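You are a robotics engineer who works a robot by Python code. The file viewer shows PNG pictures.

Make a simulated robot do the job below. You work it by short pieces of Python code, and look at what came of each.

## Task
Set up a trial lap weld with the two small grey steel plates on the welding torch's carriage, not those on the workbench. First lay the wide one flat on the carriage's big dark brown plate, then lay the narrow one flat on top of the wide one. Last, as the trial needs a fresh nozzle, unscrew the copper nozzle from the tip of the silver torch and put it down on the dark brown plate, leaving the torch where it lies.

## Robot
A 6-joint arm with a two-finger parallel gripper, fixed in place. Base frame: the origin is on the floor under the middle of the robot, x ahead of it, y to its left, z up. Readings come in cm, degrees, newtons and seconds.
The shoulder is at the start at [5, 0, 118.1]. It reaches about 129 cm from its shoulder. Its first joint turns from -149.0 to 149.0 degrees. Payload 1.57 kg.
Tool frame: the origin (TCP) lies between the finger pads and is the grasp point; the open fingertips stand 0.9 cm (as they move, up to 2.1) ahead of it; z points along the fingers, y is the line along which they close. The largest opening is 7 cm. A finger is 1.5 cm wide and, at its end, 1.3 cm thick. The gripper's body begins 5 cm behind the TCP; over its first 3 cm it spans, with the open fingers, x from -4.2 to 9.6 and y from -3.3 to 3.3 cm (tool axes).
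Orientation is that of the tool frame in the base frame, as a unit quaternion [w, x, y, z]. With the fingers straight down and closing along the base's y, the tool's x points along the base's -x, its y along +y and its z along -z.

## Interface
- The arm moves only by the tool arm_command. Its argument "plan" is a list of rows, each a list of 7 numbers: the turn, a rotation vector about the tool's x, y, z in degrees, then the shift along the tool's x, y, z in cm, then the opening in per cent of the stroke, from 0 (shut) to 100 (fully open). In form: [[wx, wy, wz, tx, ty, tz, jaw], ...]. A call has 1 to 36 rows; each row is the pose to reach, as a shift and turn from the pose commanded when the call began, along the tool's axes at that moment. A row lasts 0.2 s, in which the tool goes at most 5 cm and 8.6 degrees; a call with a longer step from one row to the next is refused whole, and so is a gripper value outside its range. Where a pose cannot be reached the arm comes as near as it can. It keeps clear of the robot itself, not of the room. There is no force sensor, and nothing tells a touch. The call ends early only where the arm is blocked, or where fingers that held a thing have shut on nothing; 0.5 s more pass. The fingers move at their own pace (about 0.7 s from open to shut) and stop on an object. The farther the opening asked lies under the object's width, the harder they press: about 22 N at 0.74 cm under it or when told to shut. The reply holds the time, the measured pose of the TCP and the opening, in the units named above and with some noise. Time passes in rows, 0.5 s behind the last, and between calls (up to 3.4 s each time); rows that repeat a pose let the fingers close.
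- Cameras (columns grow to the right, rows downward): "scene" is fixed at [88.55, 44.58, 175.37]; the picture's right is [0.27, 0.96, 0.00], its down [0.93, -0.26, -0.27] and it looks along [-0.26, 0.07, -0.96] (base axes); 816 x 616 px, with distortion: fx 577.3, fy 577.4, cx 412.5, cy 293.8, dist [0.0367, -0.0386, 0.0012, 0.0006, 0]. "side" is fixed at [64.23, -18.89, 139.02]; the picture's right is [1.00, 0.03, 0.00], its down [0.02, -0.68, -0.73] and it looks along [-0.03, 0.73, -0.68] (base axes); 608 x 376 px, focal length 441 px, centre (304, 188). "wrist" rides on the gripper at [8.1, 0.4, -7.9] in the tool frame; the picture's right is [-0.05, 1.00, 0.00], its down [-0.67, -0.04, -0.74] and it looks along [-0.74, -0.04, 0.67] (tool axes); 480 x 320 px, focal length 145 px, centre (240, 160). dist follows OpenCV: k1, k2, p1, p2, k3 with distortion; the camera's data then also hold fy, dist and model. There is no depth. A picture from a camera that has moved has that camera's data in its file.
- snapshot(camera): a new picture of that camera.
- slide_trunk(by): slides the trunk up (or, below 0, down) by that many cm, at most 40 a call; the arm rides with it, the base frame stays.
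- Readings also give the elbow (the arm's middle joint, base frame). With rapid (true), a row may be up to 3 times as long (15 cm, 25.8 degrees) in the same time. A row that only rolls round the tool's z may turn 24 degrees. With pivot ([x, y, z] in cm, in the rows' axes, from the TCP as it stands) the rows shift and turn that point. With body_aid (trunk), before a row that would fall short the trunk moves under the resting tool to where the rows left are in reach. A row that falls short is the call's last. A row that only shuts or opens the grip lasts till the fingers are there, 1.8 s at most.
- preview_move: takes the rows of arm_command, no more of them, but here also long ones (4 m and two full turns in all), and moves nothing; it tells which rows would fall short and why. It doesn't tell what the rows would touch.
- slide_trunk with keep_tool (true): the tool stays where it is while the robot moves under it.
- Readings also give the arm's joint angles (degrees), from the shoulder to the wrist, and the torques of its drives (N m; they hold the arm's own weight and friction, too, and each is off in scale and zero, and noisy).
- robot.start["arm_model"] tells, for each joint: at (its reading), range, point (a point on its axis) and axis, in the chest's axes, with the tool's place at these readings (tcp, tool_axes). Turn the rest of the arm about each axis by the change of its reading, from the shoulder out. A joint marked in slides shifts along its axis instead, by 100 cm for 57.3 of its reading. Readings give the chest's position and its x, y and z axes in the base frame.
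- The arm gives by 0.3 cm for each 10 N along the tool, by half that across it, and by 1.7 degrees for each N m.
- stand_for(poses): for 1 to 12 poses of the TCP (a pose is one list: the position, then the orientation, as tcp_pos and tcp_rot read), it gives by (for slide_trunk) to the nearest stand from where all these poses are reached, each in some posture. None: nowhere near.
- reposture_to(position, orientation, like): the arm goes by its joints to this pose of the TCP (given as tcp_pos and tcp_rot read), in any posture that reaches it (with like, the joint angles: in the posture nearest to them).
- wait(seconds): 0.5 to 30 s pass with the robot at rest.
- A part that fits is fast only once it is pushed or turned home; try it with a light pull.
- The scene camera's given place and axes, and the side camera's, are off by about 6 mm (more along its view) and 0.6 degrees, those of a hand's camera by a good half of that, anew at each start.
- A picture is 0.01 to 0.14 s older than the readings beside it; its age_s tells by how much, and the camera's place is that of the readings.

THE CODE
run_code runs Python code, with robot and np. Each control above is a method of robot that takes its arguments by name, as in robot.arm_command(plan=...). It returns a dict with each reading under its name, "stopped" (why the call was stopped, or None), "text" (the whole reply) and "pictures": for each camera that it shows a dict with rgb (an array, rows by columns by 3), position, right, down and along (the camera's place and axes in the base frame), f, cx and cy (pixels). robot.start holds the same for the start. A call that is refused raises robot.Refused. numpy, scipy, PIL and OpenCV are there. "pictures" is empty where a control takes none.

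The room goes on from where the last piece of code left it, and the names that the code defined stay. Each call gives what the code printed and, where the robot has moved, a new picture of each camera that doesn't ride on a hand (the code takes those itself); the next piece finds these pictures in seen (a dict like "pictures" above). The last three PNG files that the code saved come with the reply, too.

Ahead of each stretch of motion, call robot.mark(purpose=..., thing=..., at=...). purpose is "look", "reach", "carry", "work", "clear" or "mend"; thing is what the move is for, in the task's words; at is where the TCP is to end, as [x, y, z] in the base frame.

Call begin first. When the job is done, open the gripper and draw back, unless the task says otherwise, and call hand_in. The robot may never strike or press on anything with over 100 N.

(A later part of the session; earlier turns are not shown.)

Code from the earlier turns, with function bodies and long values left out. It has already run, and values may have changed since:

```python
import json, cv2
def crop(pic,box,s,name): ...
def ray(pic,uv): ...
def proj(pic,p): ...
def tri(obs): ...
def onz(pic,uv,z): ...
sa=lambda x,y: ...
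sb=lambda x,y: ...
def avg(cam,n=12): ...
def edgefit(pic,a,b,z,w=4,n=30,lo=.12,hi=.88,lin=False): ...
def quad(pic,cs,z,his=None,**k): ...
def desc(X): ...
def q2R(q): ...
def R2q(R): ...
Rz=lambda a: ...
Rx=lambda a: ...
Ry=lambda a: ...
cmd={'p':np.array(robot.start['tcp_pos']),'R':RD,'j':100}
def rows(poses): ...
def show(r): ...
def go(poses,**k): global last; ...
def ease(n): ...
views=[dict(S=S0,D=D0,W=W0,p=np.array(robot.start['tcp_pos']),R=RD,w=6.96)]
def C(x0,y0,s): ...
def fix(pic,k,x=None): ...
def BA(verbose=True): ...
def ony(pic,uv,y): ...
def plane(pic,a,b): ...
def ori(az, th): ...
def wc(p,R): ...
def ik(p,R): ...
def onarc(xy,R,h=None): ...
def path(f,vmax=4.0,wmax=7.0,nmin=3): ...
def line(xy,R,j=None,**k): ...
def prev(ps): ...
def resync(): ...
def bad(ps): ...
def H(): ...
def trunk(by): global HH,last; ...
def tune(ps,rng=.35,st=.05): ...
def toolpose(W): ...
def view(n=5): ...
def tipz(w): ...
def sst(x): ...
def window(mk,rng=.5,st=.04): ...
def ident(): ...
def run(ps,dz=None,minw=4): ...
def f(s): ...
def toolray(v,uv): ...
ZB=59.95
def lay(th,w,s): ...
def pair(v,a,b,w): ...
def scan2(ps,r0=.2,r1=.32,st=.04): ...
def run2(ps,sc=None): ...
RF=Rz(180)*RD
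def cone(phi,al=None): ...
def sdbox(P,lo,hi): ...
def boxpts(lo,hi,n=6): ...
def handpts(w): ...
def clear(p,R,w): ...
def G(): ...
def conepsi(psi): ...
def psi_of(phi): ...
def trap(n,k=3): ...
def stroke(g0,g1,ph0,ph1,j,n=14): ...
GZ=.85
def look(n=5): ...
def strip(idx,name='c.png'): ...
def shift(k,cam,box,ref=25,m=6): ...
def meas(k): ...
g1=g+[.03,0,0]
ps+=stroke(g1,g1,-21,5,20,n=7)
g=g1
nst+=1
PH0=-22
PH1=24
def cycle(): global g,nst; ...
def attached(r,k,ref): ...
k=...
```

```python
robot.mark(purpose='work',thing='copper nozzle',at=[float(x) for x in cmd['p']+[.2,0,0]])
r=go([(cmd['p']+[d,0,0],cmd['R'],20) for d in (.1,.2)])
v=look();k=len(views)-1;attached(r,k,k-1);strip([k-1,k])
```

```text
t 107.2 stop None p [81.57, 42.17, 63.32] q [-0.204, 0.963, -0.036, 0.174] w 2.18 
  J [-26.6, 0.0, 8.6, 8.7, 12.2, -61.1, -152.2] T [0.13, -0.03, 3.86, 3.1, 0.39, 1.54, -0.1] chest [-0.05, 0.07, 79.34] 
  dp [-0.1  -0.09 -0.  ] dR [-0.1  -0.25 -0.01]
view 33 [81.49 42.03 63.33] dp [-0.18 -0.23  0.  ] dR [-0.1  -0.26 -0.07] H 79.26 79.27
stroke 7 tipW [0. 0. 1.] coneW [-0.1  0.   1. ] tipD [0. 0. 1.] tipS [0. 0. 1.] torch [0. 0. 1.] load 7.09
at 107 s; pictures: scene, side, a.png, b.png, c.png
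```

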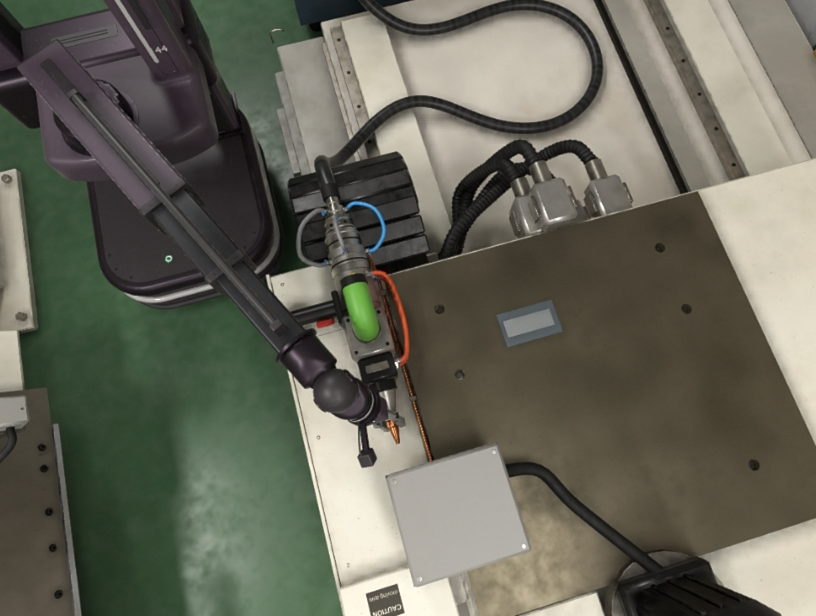

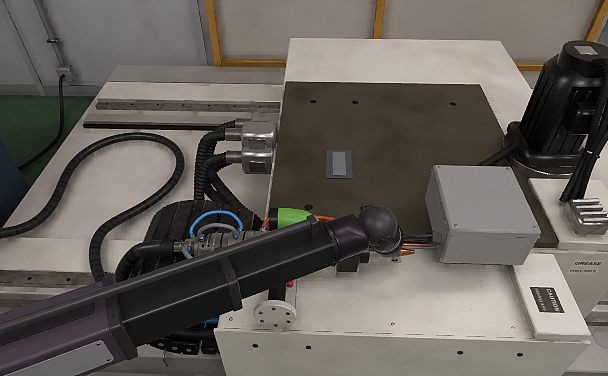

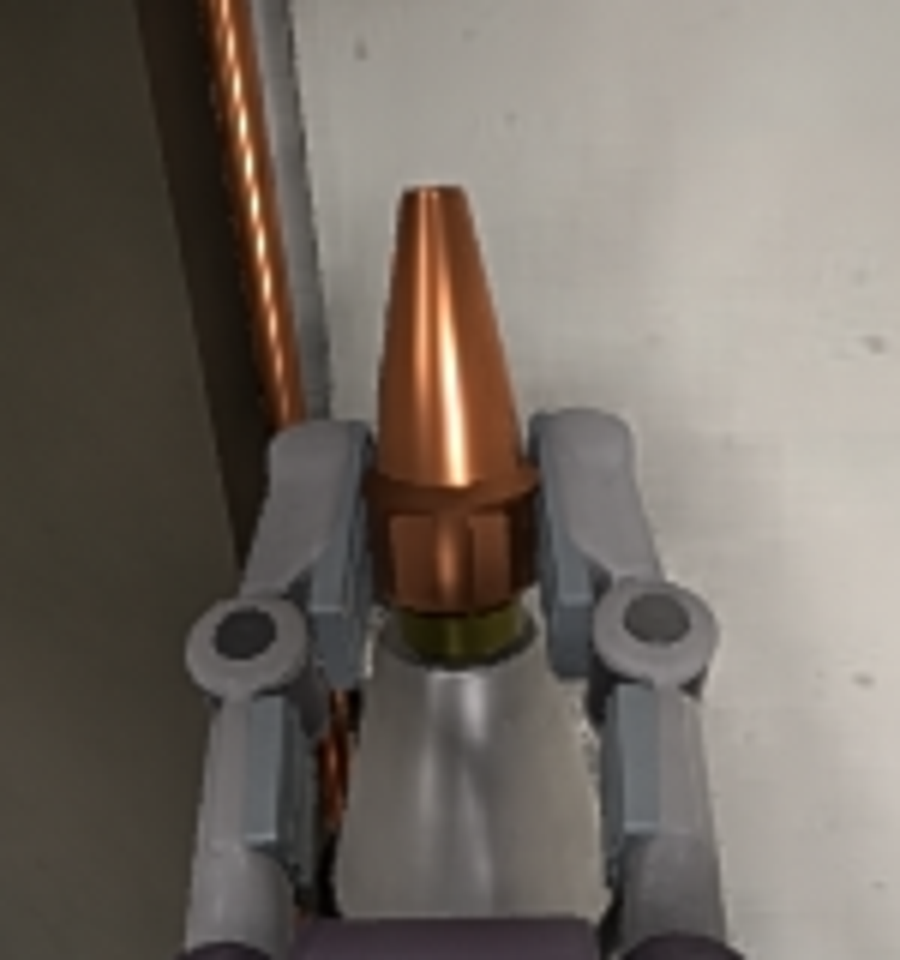

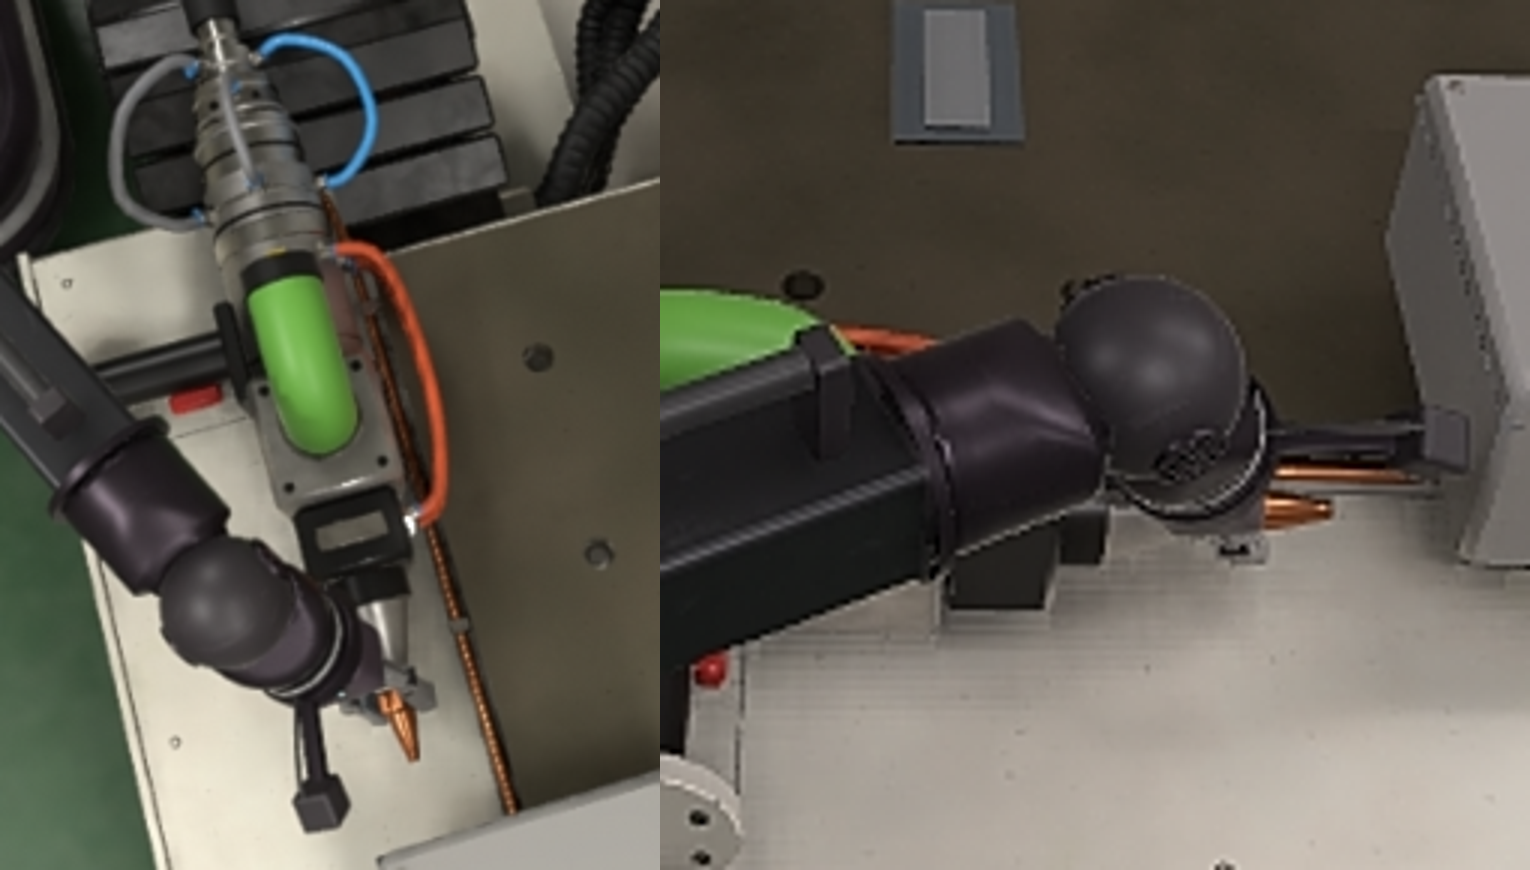

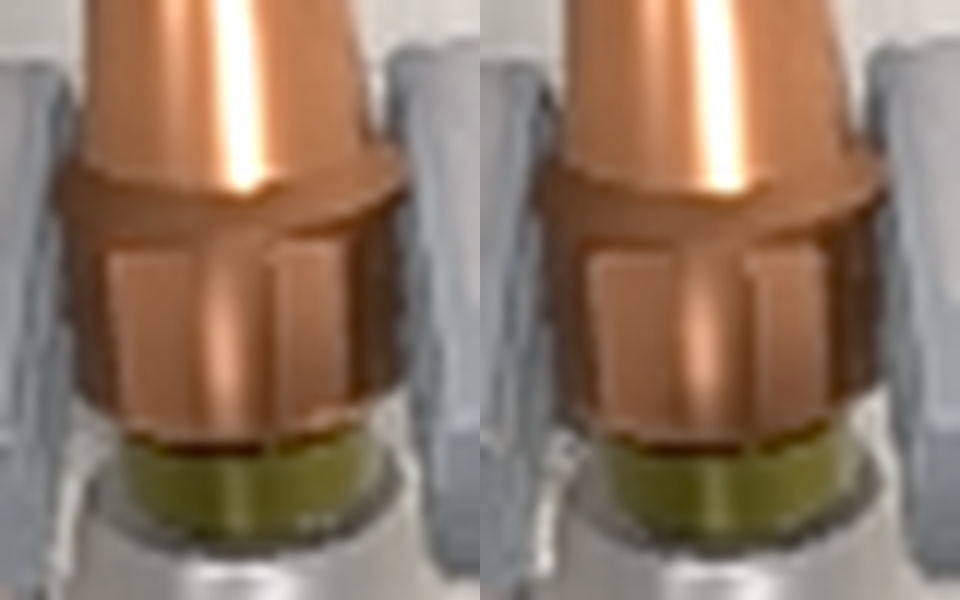

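```python
def cycle():
    global g,nst
    ps=[(cmd['p'].copy(),cmd['R'],46)];g1=g+[.022,0,0]
    ps+=stroke(G(),g1,PH1,PH0,46,n=9);ps.append((ps[-1][0],ps[-1][1],20))
    ps+=[(p+[d,0,0],R,j) for (p,R,j),d in zip(stroke(g1,g1,PH0,PH1,20,n=11),[0]*7+[.05,.11,.17,.23])]
    robot.mark(purpose='work',thing='copper nozzle',at=[float(x) for x in ps[-1][0]])
    r=run(ps);g=g1;nst+=1;return r
k0=k
for i in range(4):
    r=cycle();v=look();k=len(views)-1
    if not attached(r,k,k-1): print('CHECK');break
strip(list(range(k0,k+1)))
```

```text
tune 22 ...#########...
t 113.2 stop None p [81.67, 42.23, 63.35] q [-0.206, 0.962, -0.038, 0.174] w 2.18 
  J [-26.5, 0.0, 8.7, 8.8, 12.3, -61.1, -152.2] T [-0.1, -0.03, 2.82, 2.35, 0.45, 1.25, -0.08] chest [-0.05, 0.07, 79.34] 
  dp [-0.05 -0.03  0.03] dR [ 0.19 -0.23 -0.19]
view 34 [81.51 42.11 63.31] dp [-0.22 -0.15 -0.01] dR [ 0.01 -0.28 -0.2 ] H 79.23 79.27
stroke 8 tipW [0.  2.1 1. ] coneW [0.1  1.4  0.98] tipD [ 0.2  -0.1   0.96] tipS [0.1  0.   0.99] torch [0.1 0.  1. ] load 5.27
tune 22 ...#########...
t 118.9 stop None p [81.6, 42.24, 63.24] q [-0.206, 0.962, -0.037, 0.172] w 2.18 
  J [-26.5, 0.0, 8.7, 8.8, 12.5, -61.2, -152.3] T [3.7, -0.03, 2.76, 2.43, -0.32, 1.5, -0.01] chest [-0.05, 0.08, 79.35] 
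  dp [-0.14 -0.02 -0.08] dR [ 0.18 -0.03 -0.03]
view 35 [81.52 42.11 63.35] dp [-0.22 -0.15  0.03] dR [ 0.14 -0.07  0.02] H 79.28 79.27
stroke 9 tipW [-0.1  -1.6   0.99] coneW [-0.1  -0.8   0.99] tipD [0.   0.   0.98] tipS [0.1  0.   0.99] torch [0. 0. 1.] load 8.89
tune 22 ...#########...
t 124.6 stop None p [81.82, 42.2, 63.27] q [-0.205, 0.963, -0.036, 0.172] w 2.18 
  J [-26.5, 0.0, 8.7, 8.8, 12.4, -61.4, -152.4] T [-0.72, -0.03, -0.66, -0.44, 0.24, 0.87, 0.01] chest [-0.03, 0.08, 79.35] 
  dp [ 0.05 -0.06 -0.05] dR [ 0.02 -0.03  0.06]
view 36 [81.75 42.18 63.23] dp [-0.02 -0.08 -0.09] dR [-0.03  0.07  0.03] H 79.19 79.27
stroke 10 tipW [ 0.3  -1.6   0.96] coneW [0.   2.6  0.97] tipD [1.2  0.5  0.75] tipS [0.8  1.4  0.97] torch [0. 0. 1.] load 1.82
CHECK
at 125 s; pictures: scene, side, a.png, b.png, c.png
```

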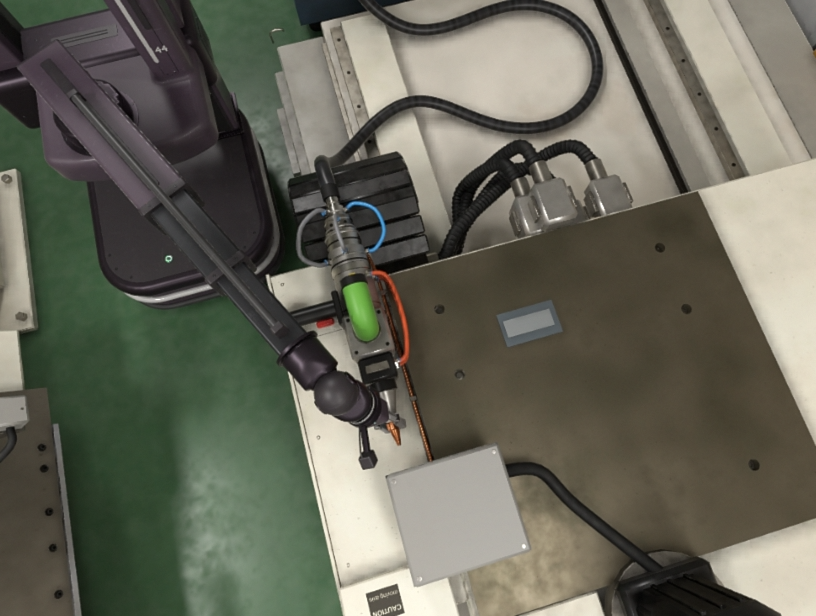

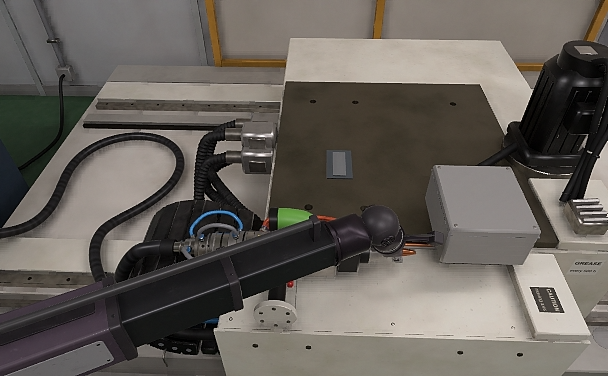

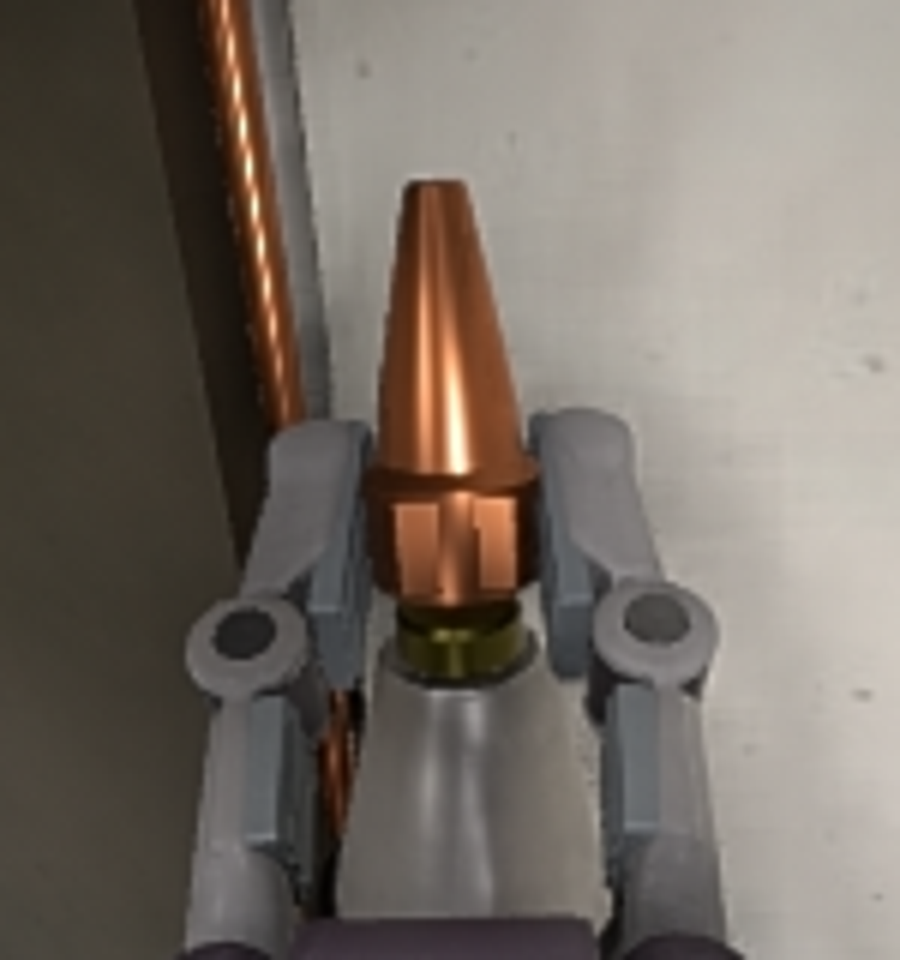

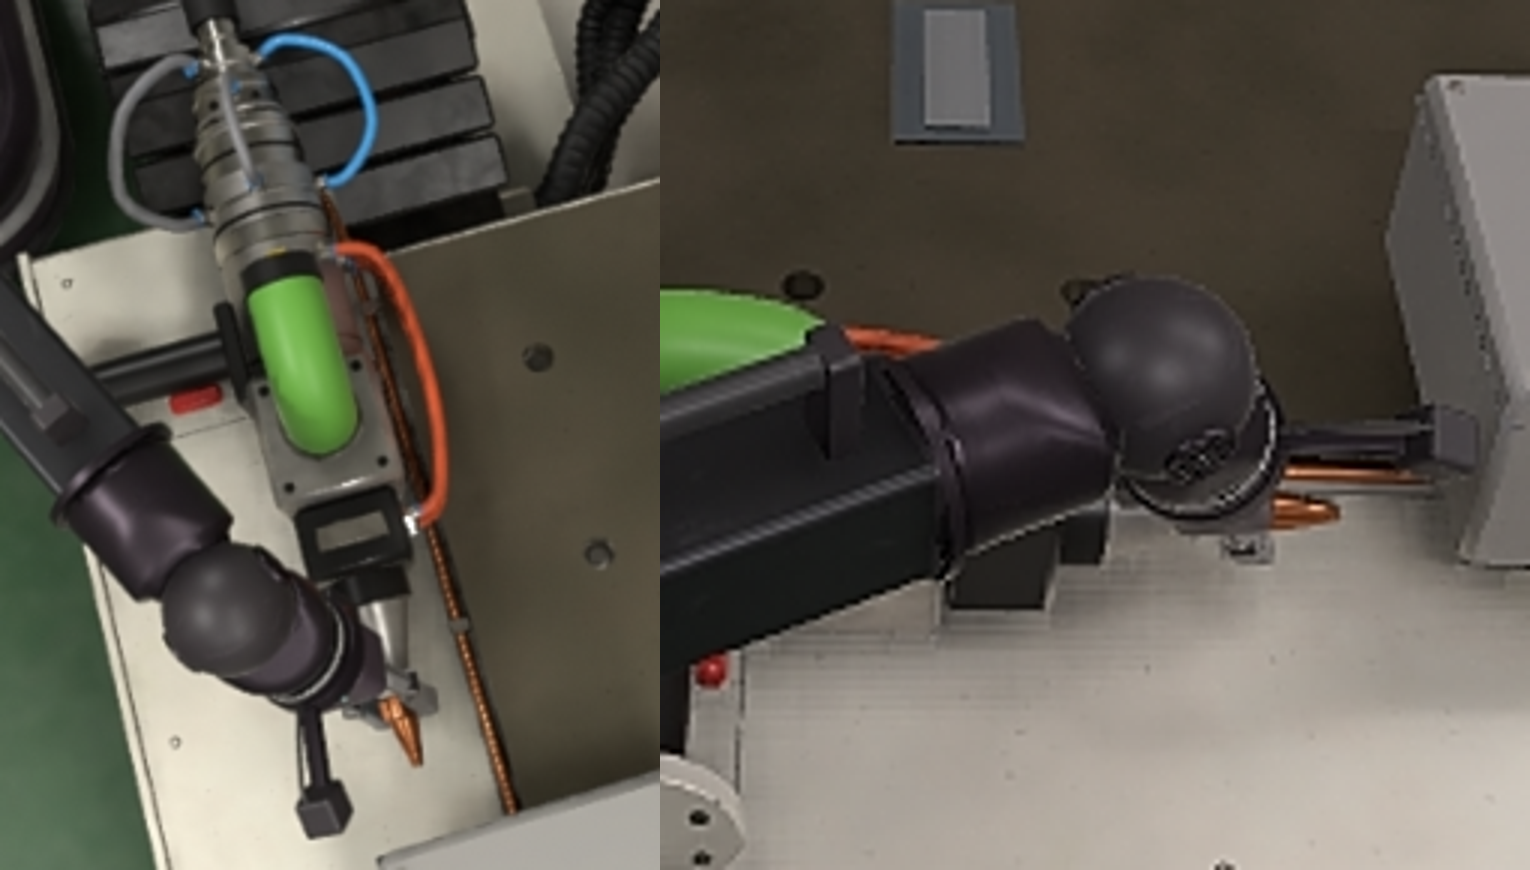

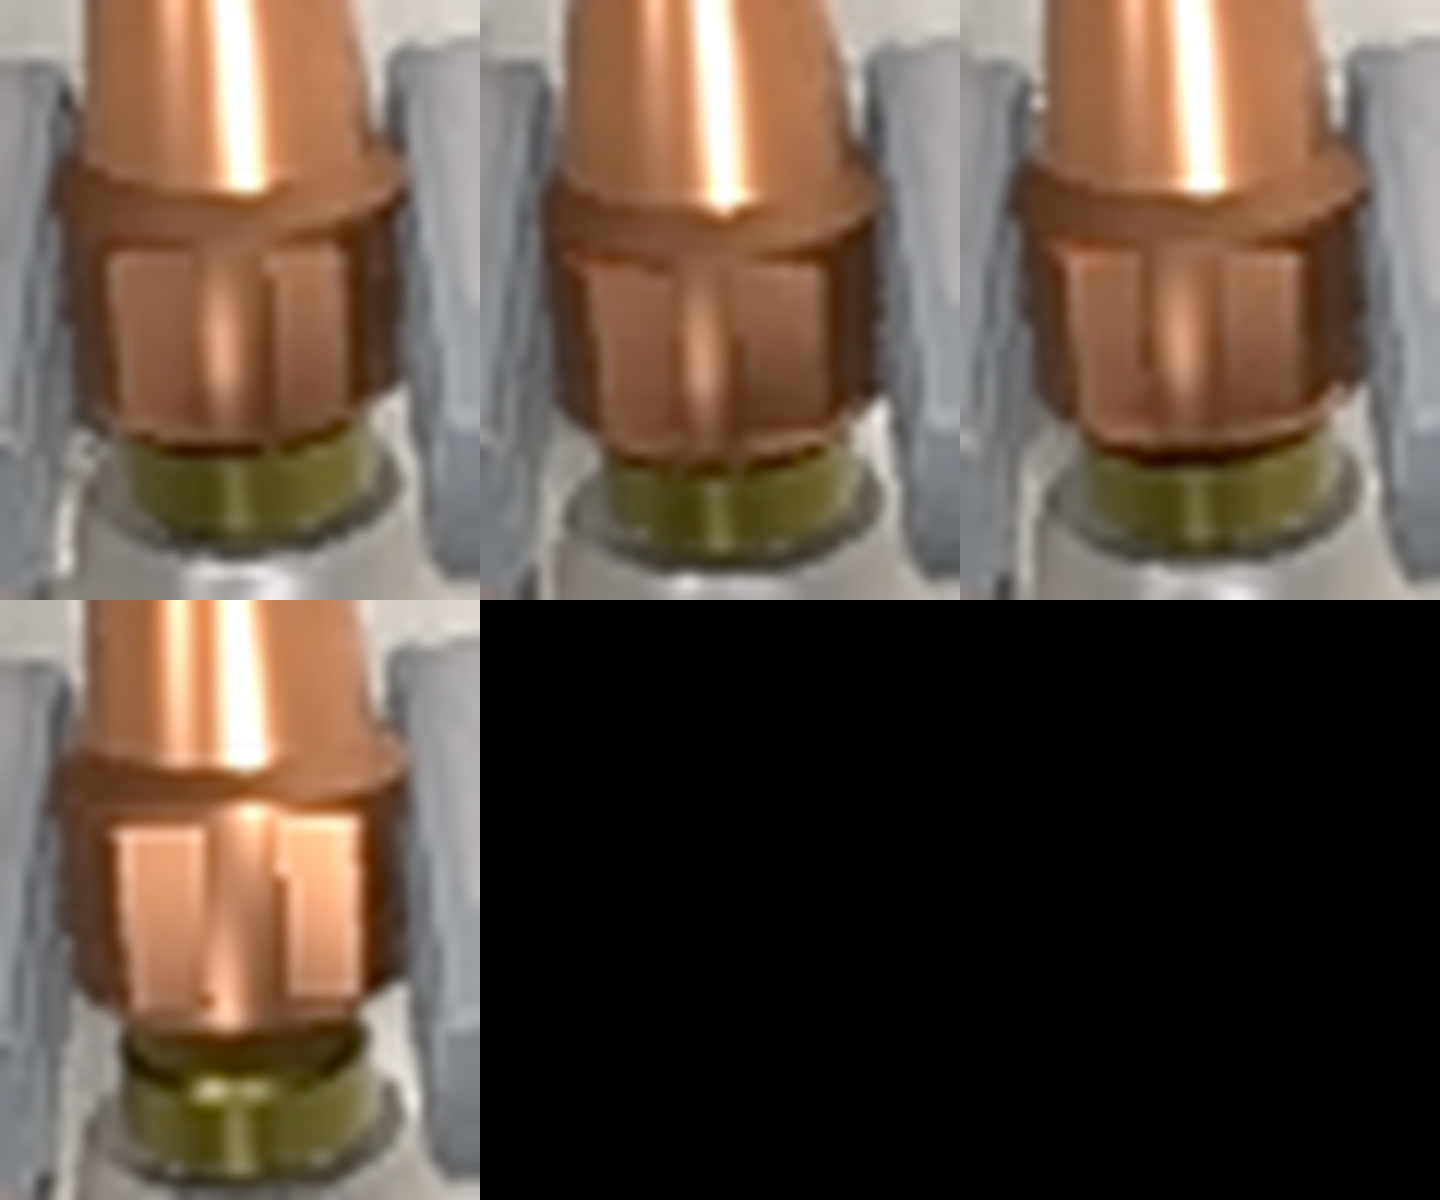

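```python
ps=stroke(G(),G()+[2.0,0,0],24,16,20,n=8)
print([clear(p,R_,2.2)[0] for p,R_,j in ps])
robot.mark(purpose='carry',thing='copper nozzle',at=[float(x) for x in ps[-1][0]])
r=run(ps);v=look()
```

```text
[(1.4, 'cam', 'box'), (1.3, 'cam', 'box'), (1.2, 'cam', 'box'), (1.1, 'cam', 'box'), (1.0, 'cam', 'box'), (0.8, 'cam', 'box'), (0.8, 'cam', 'box'), (0.7, 'cam', 'box')]
tune 8 ...#########...
t 126.6 stop None p [83.69, 42.38, 63.35] q [-0.136, 0.963, -0.035, 0.232] w 2.18 
  J [-28.2, 0.0, 9.1, 9.1, -0.1, -58.8, -147.5] T [-0.28, -0.03, -0.27, -0.18, -0.12, 0.83, 0.05] chest [-0.03, 0.09, 79.35] 
  dp [0.01 0.01 0.03] dR [ 0.14 -0.14 -0.3 ]
view 37 [83.72 42.16 63.29] dp [ 0.04 -0.22 -0.04] dR [ 0.02 -0.21 -0.48] H 79.21 79.27
at 127 s; pictures: scene, side, a.png, b.png
```

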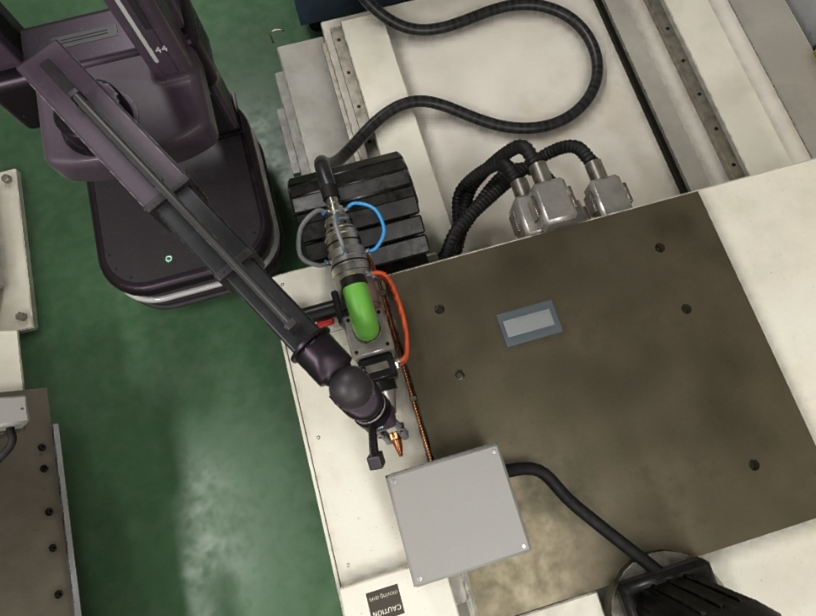

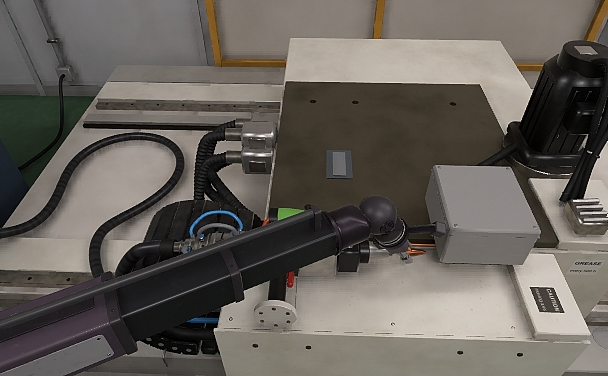

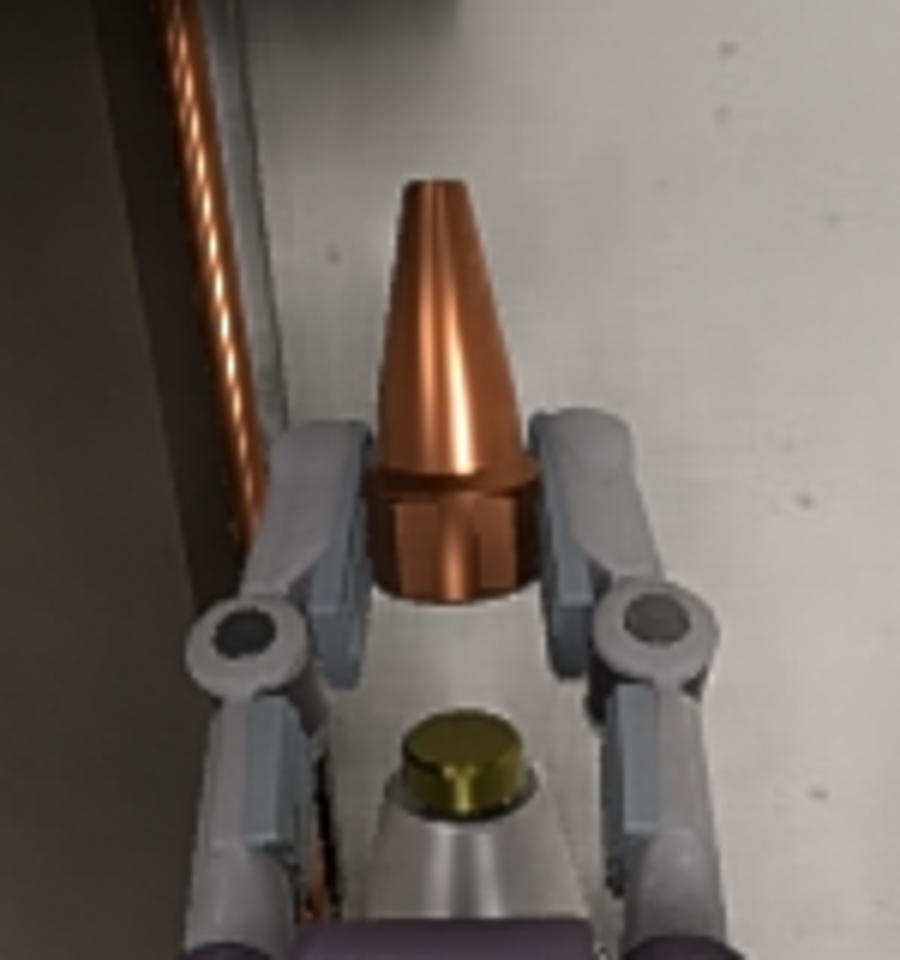

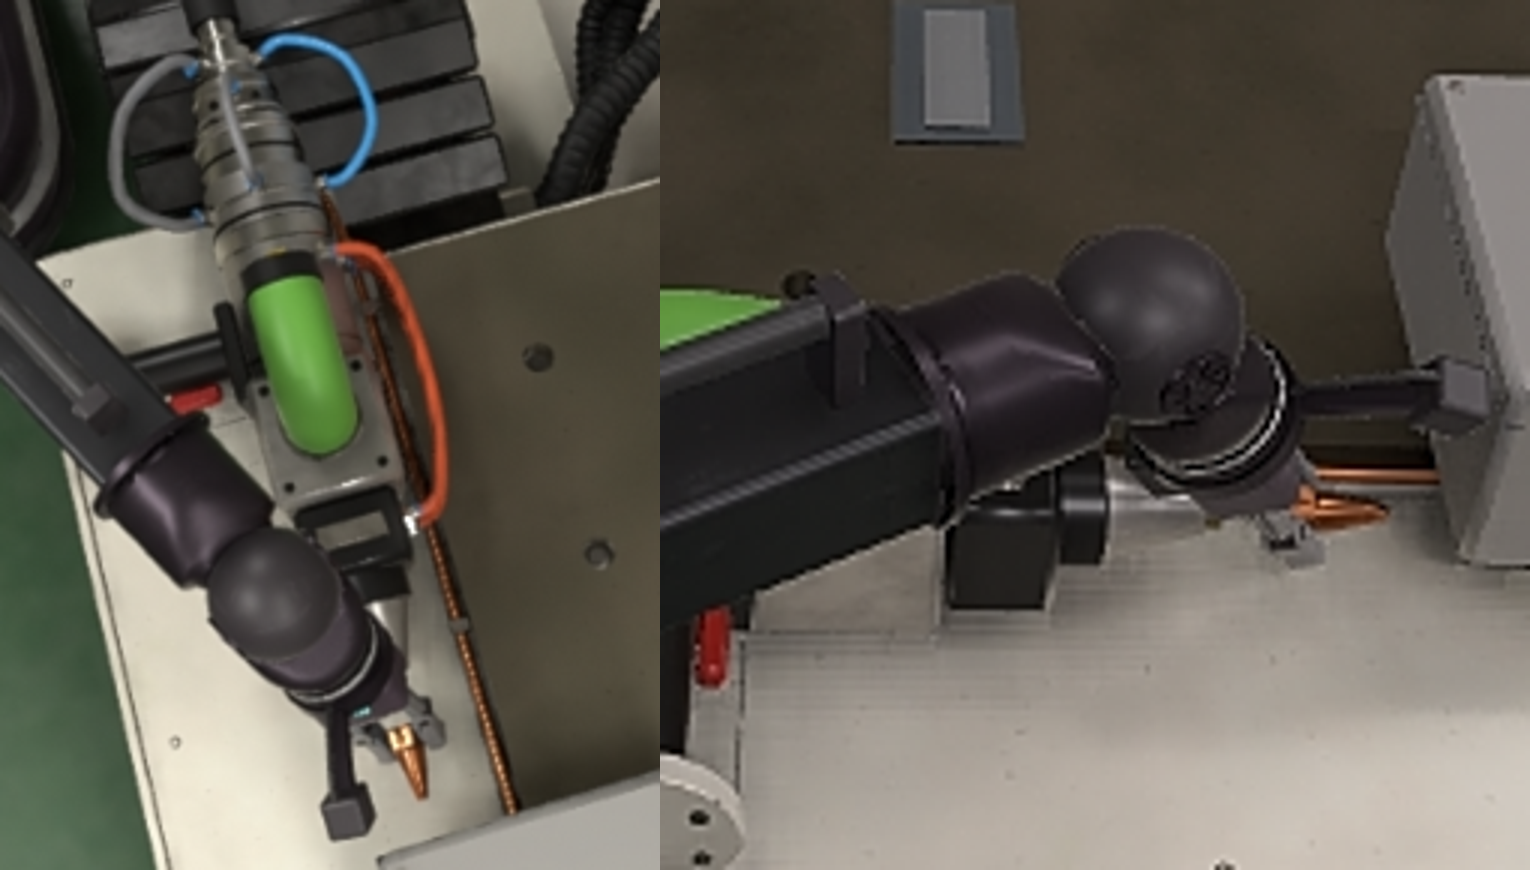

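```python
RP=Ry(-23)*RF;gp=np.array([82,68,ZB+1.4]);pp=gp-RP.apply([0,0,GZ])
robot.mark(purpose='carry',thing='copper nozzle',at=[float(x) for x in pp])
r=trunk(5.)
ps=line(pp,RP,vmax=3.3)
print(sorted(clear(p,R_,2.2)[0] for p,R_,j in ps)[:3],clear(pp,RP,2.2))
r=run2(ps)
v=view(8);crop(v['W'],(0,0,480,320),3,'a.png');crop(v['D'],(320,100,450,220),8,'b.png')
```

```text
t 127.5 stop None p [83.79, 42.19, 68.47] q [-0.136, 0.963, -0.035, 0.232] w 2.18 
  J [-28.2, 0.0, 9.1, 9.1, 0.0, -58.8, -147.5] T [-0.1, -0.03, 0.17, 0.14, 0.0, 0.92, -0.03] chest [-0.21, -0.08, 84.31] 
  dp [ 0.11 -0.18  0.15] dR [ 0.14 -0.14 -0.3 ]
[(4.2, 'cam', 'box'), (4.2, 'cam', 'box'), (4.2, 'cam', 'box')] [(-0.0, 'fing', 'brown'), (2.4, 'arm', 'green'), (5.1, 'body', 'brown'), (7.3, 'cam', 'box')]
-0.20 .......########..
-0.16 .....##########..
-0.12 ...############..
-0.08 ...############..
-0.04 ...############..
 0.00 ...############..
 0.04 ...############..
 0.08 ..#############..
 0.12 ..#############..
 0.16 ..#############..
 0.20 ..#############..
0.009044511544381783 0.025344222318740093 5.830951894845301
t 130.2 stop None p [81.85, 67.96, 67.15] q [0.0, 0.98, -0.004, 0.2] w 2.18 
  J [-44.3, 0.0, 14.1, 14.1, -16.6, -73.7, -132.8] T [0.8, -0.03, -0.59, -0.3, -0.5, 0.45, 0.01] chest [0.04, -0.03, 84.27] 
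  dp [ 0.18 -0.04 -0.02] dR [ 0.09 -0.07 -0.45]
view 38 [81.85 67.8  67.18] dp [ 0.19 -0.2   0.03] dR [ 0.11 -0.04 -0.32] H 84.3 84.27
at 130 s; pictures: scene, side, a.png, b.png
```

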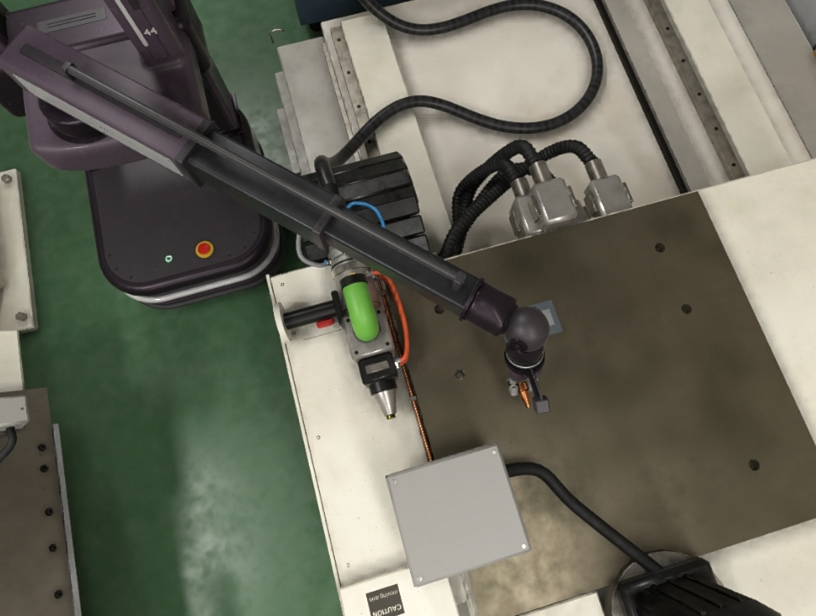

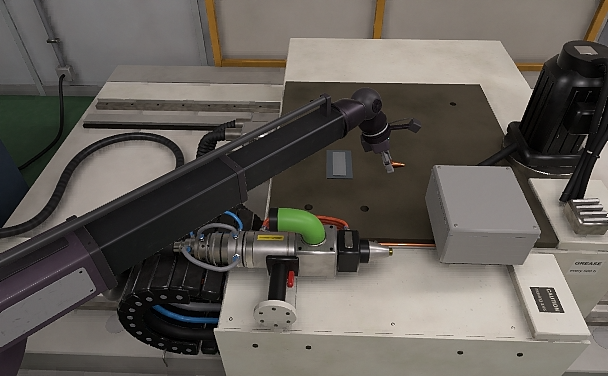

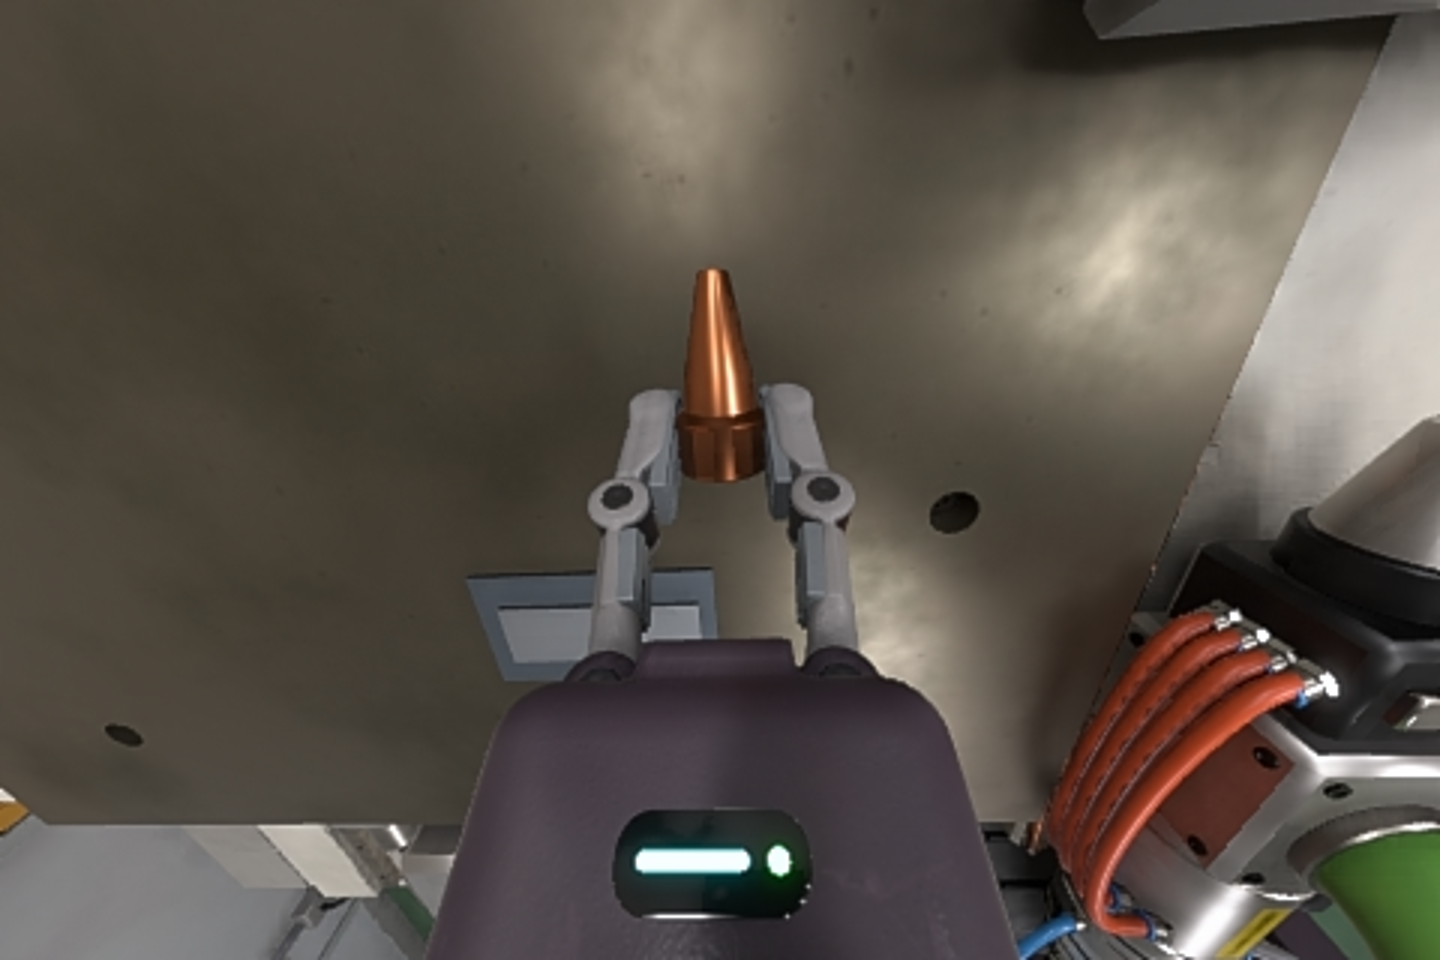

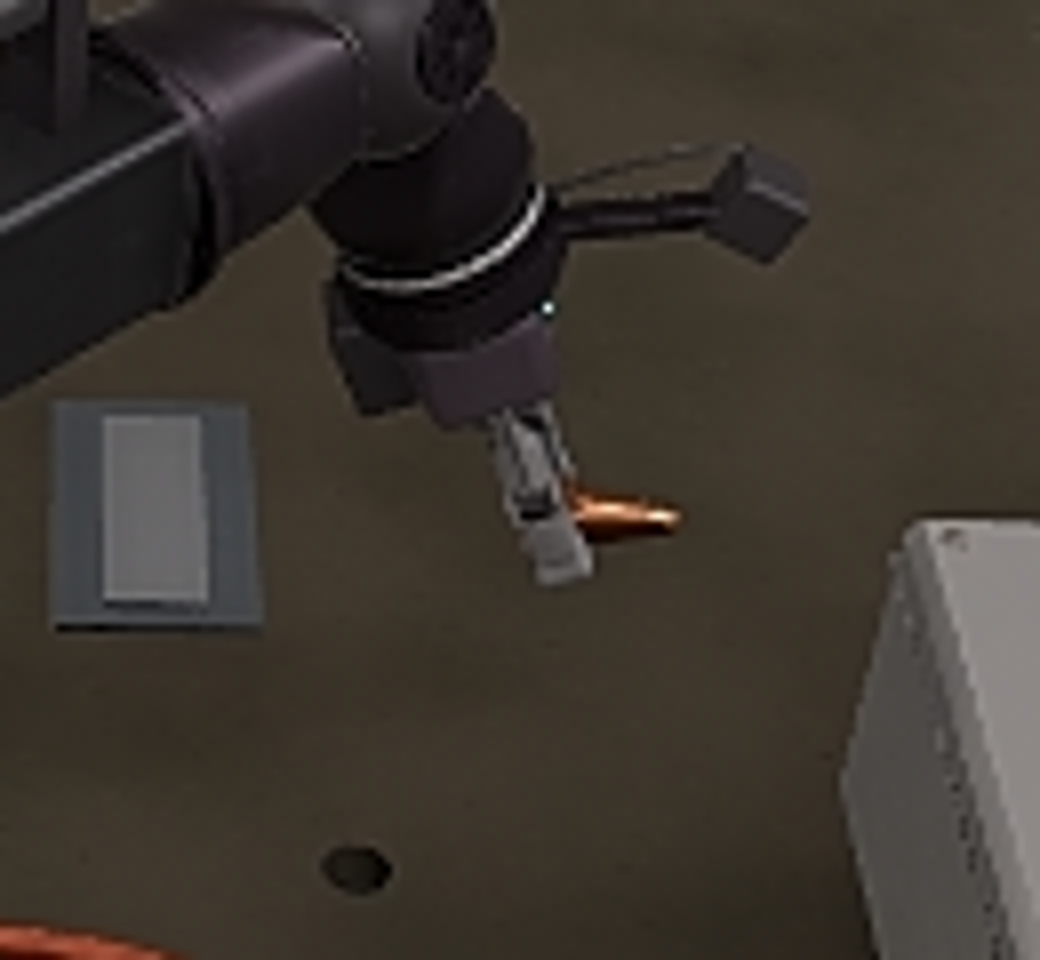

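```python
r=trunk(62.2-v['p'][2])
robot.mark(purpose='clear',thing='copper nozzle',at=[81.8,67.9,80.2])
r=go([(cmd['p'].copy(),cmd['R'],j) for j in (36,52)])
v=view();crop(v['W'],(150,50,330,220),6,'a.png');crop(v['D'],(320,100,450,220),8,'b.png')
```

```text
t 131.3 stop None p [81.81, 67.98, 62.33] q [-0.001, 0.98, -0.003, 0.2] w 2.18 
  J [-44.3, 0.0, 14.1, 14.1, -16.6, -73.7, -132.9] T [0.21, -0.03, -0.43, -0.33, -0.25, 0.34, -0.03] chest [0.02, 0.01, 79.37] 
  dp [ 0.14 -0.02  0.16] dR [ 0.18 -0.07 -0.31]
t 132.3 stop None p [81.8, 67.98, 62.32] q [0.0, 0.98, -0.004, 0.2] w 3.66 
  J [-44.3, 0.0, 14.1, 14.1, -16.5, -73.7, -132.9] T [0.0, -0.03, 0.06, -0.11, -0.44, 0.48, -0.01] chest [0.02, 0.01, 79.38] 
  dp [ 0.13 -0.02  0.15] dR [ 0.09 -0.07 -0.45]
view 39 [81.79 67.75 62.19] dp [ 0.12 -0.25  0.02] dR [ 0.08 -0.05 -0.4 ] H 79.31 79.3
at 132 s; pictures: scene, side, a.png, b.png
```

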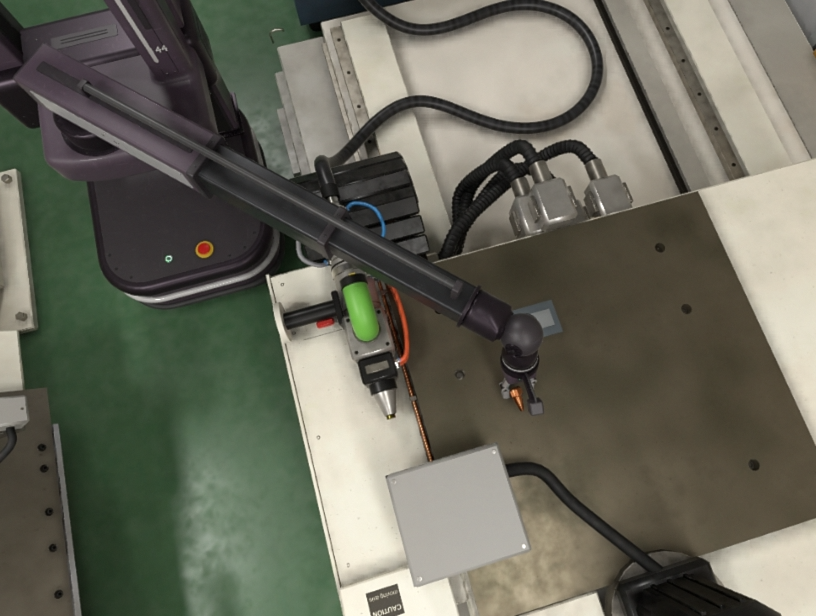

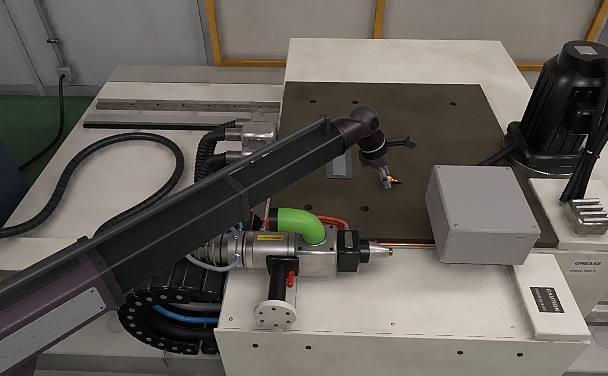

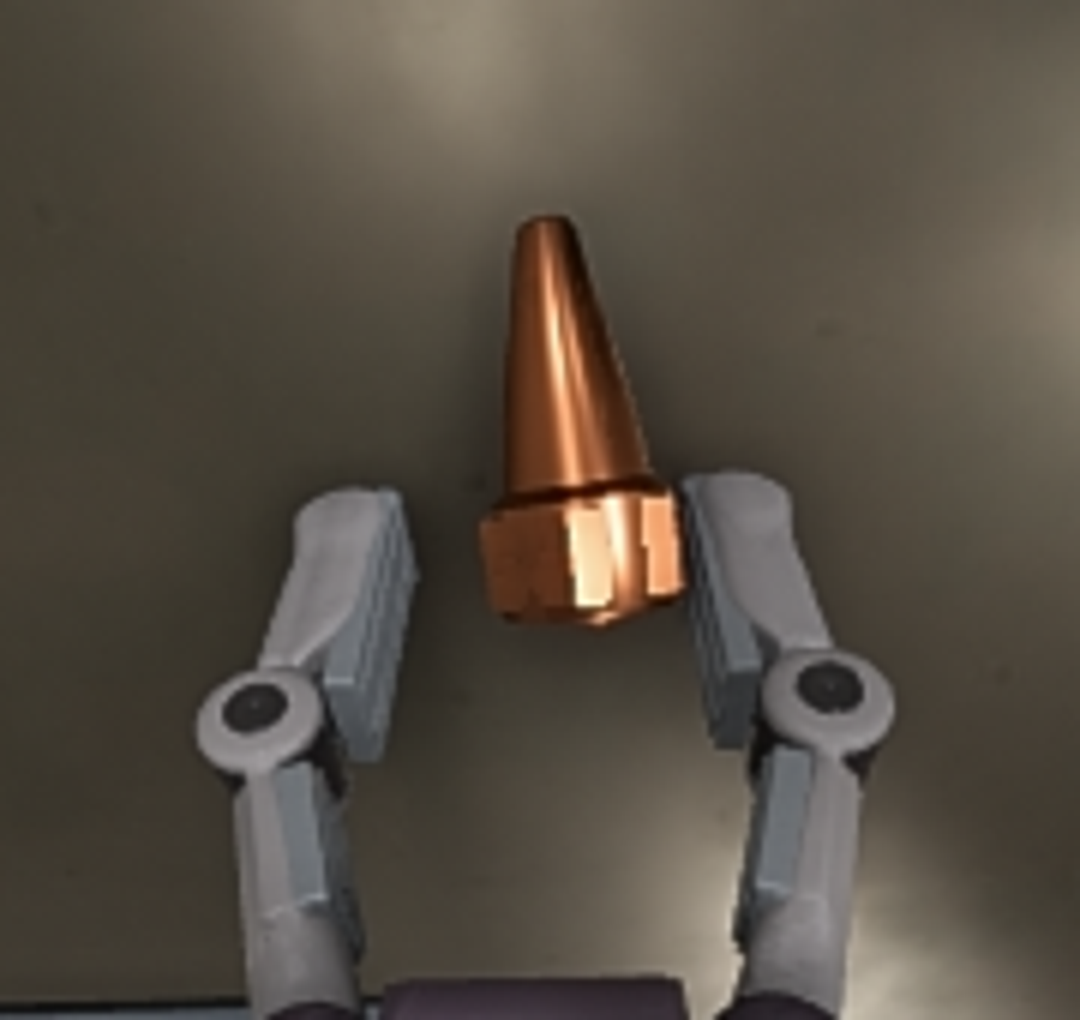

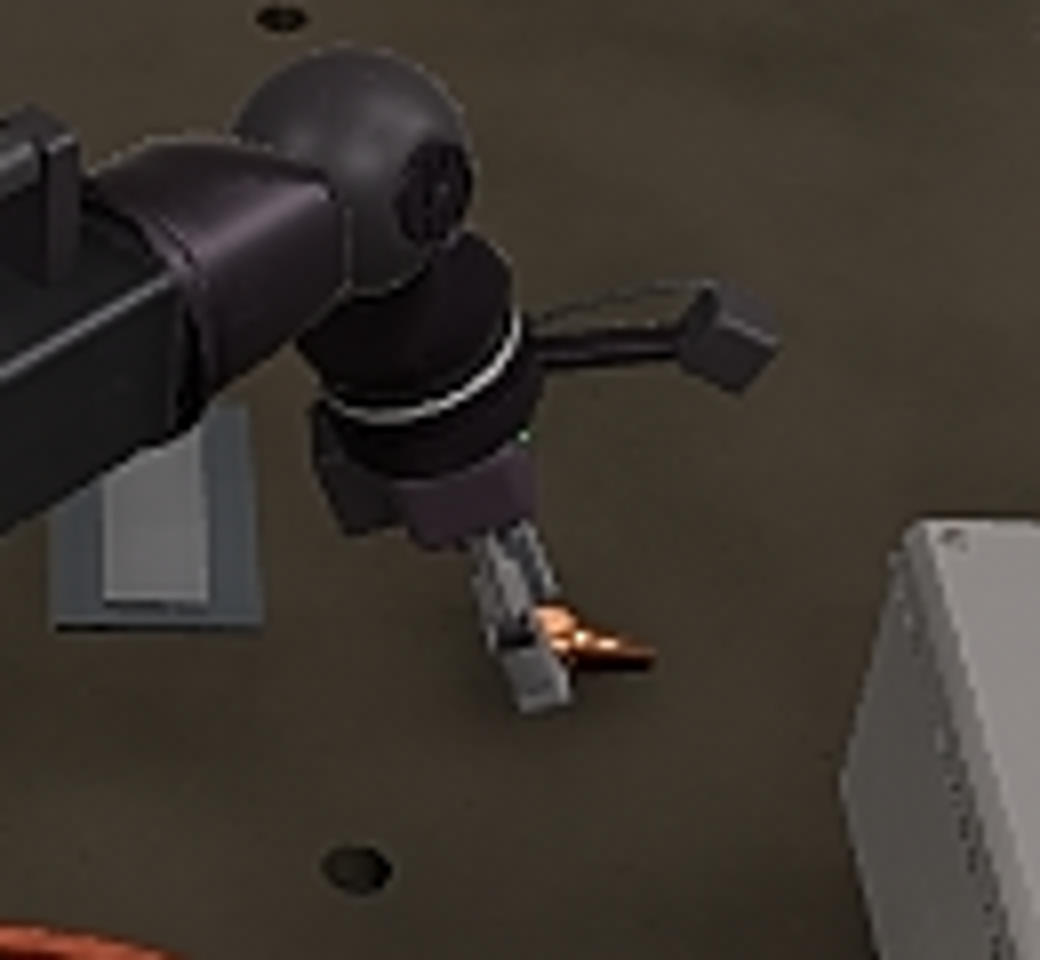

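```python
r=go([(cmd['p'].copy(),cmd['R'],100)])
r=trunk(20.)
v=view(8);crop(v['W'],(0,0,480,320),3,'a.png');crop(v['D'],(160,110,460,340),5,'b.png');crop(v['S'],(260,190,620,470),4,'c.png')
print('torch shift px',shift(len(views)-1,'S',(352,330,392,375),0),shift(len(views)-1,'D',(250,235,365,330),0))
```

```text
t 133.1 stop None p [81.81, 67.99, 62.32] q [0.0, 0.98, -0.004, 0.2] w 6.96 
  J [-44.3, 0.0, 14.1, 14.1, -16.5, -73.7, -132.9] T [0.16, -0.03, -0.13, 0.17, -0.44, 0.46, -0.01] chest [0.02, 0.01, 79.38] 
  dp [ 0.14 -0.01  0.15] dR [ 0.09 -0.07 -0.45]
t 135.9 stop None p [81.75, 67.91, 82.2] q [0.0, 0.98, -0.004, 0.2] w 6.96 
  J [-44.3, 0.0, 14.1, 14.1, -16.6, -73.8, -132.9] T [0.18, -0.03, -0.22, -0.17, -0.48, 0.56, 0.01] chest [-0.08, 0.03, 99.25] 
  dp [ 0.08 -0.09  0.03] dR [ 0.09 -0.07 -0.45]
view 40 [81.79 67.77 82.09] dp [ 0.12 -0.23 -0.08] dR [-0.  -0.  -0.3] H 99.22 99.3
torch shift px [0.2 0.6 1. ] [0.6  0.   0.95]
at 136 s; pictures: scene, side, a.png, b.png, c.png
```

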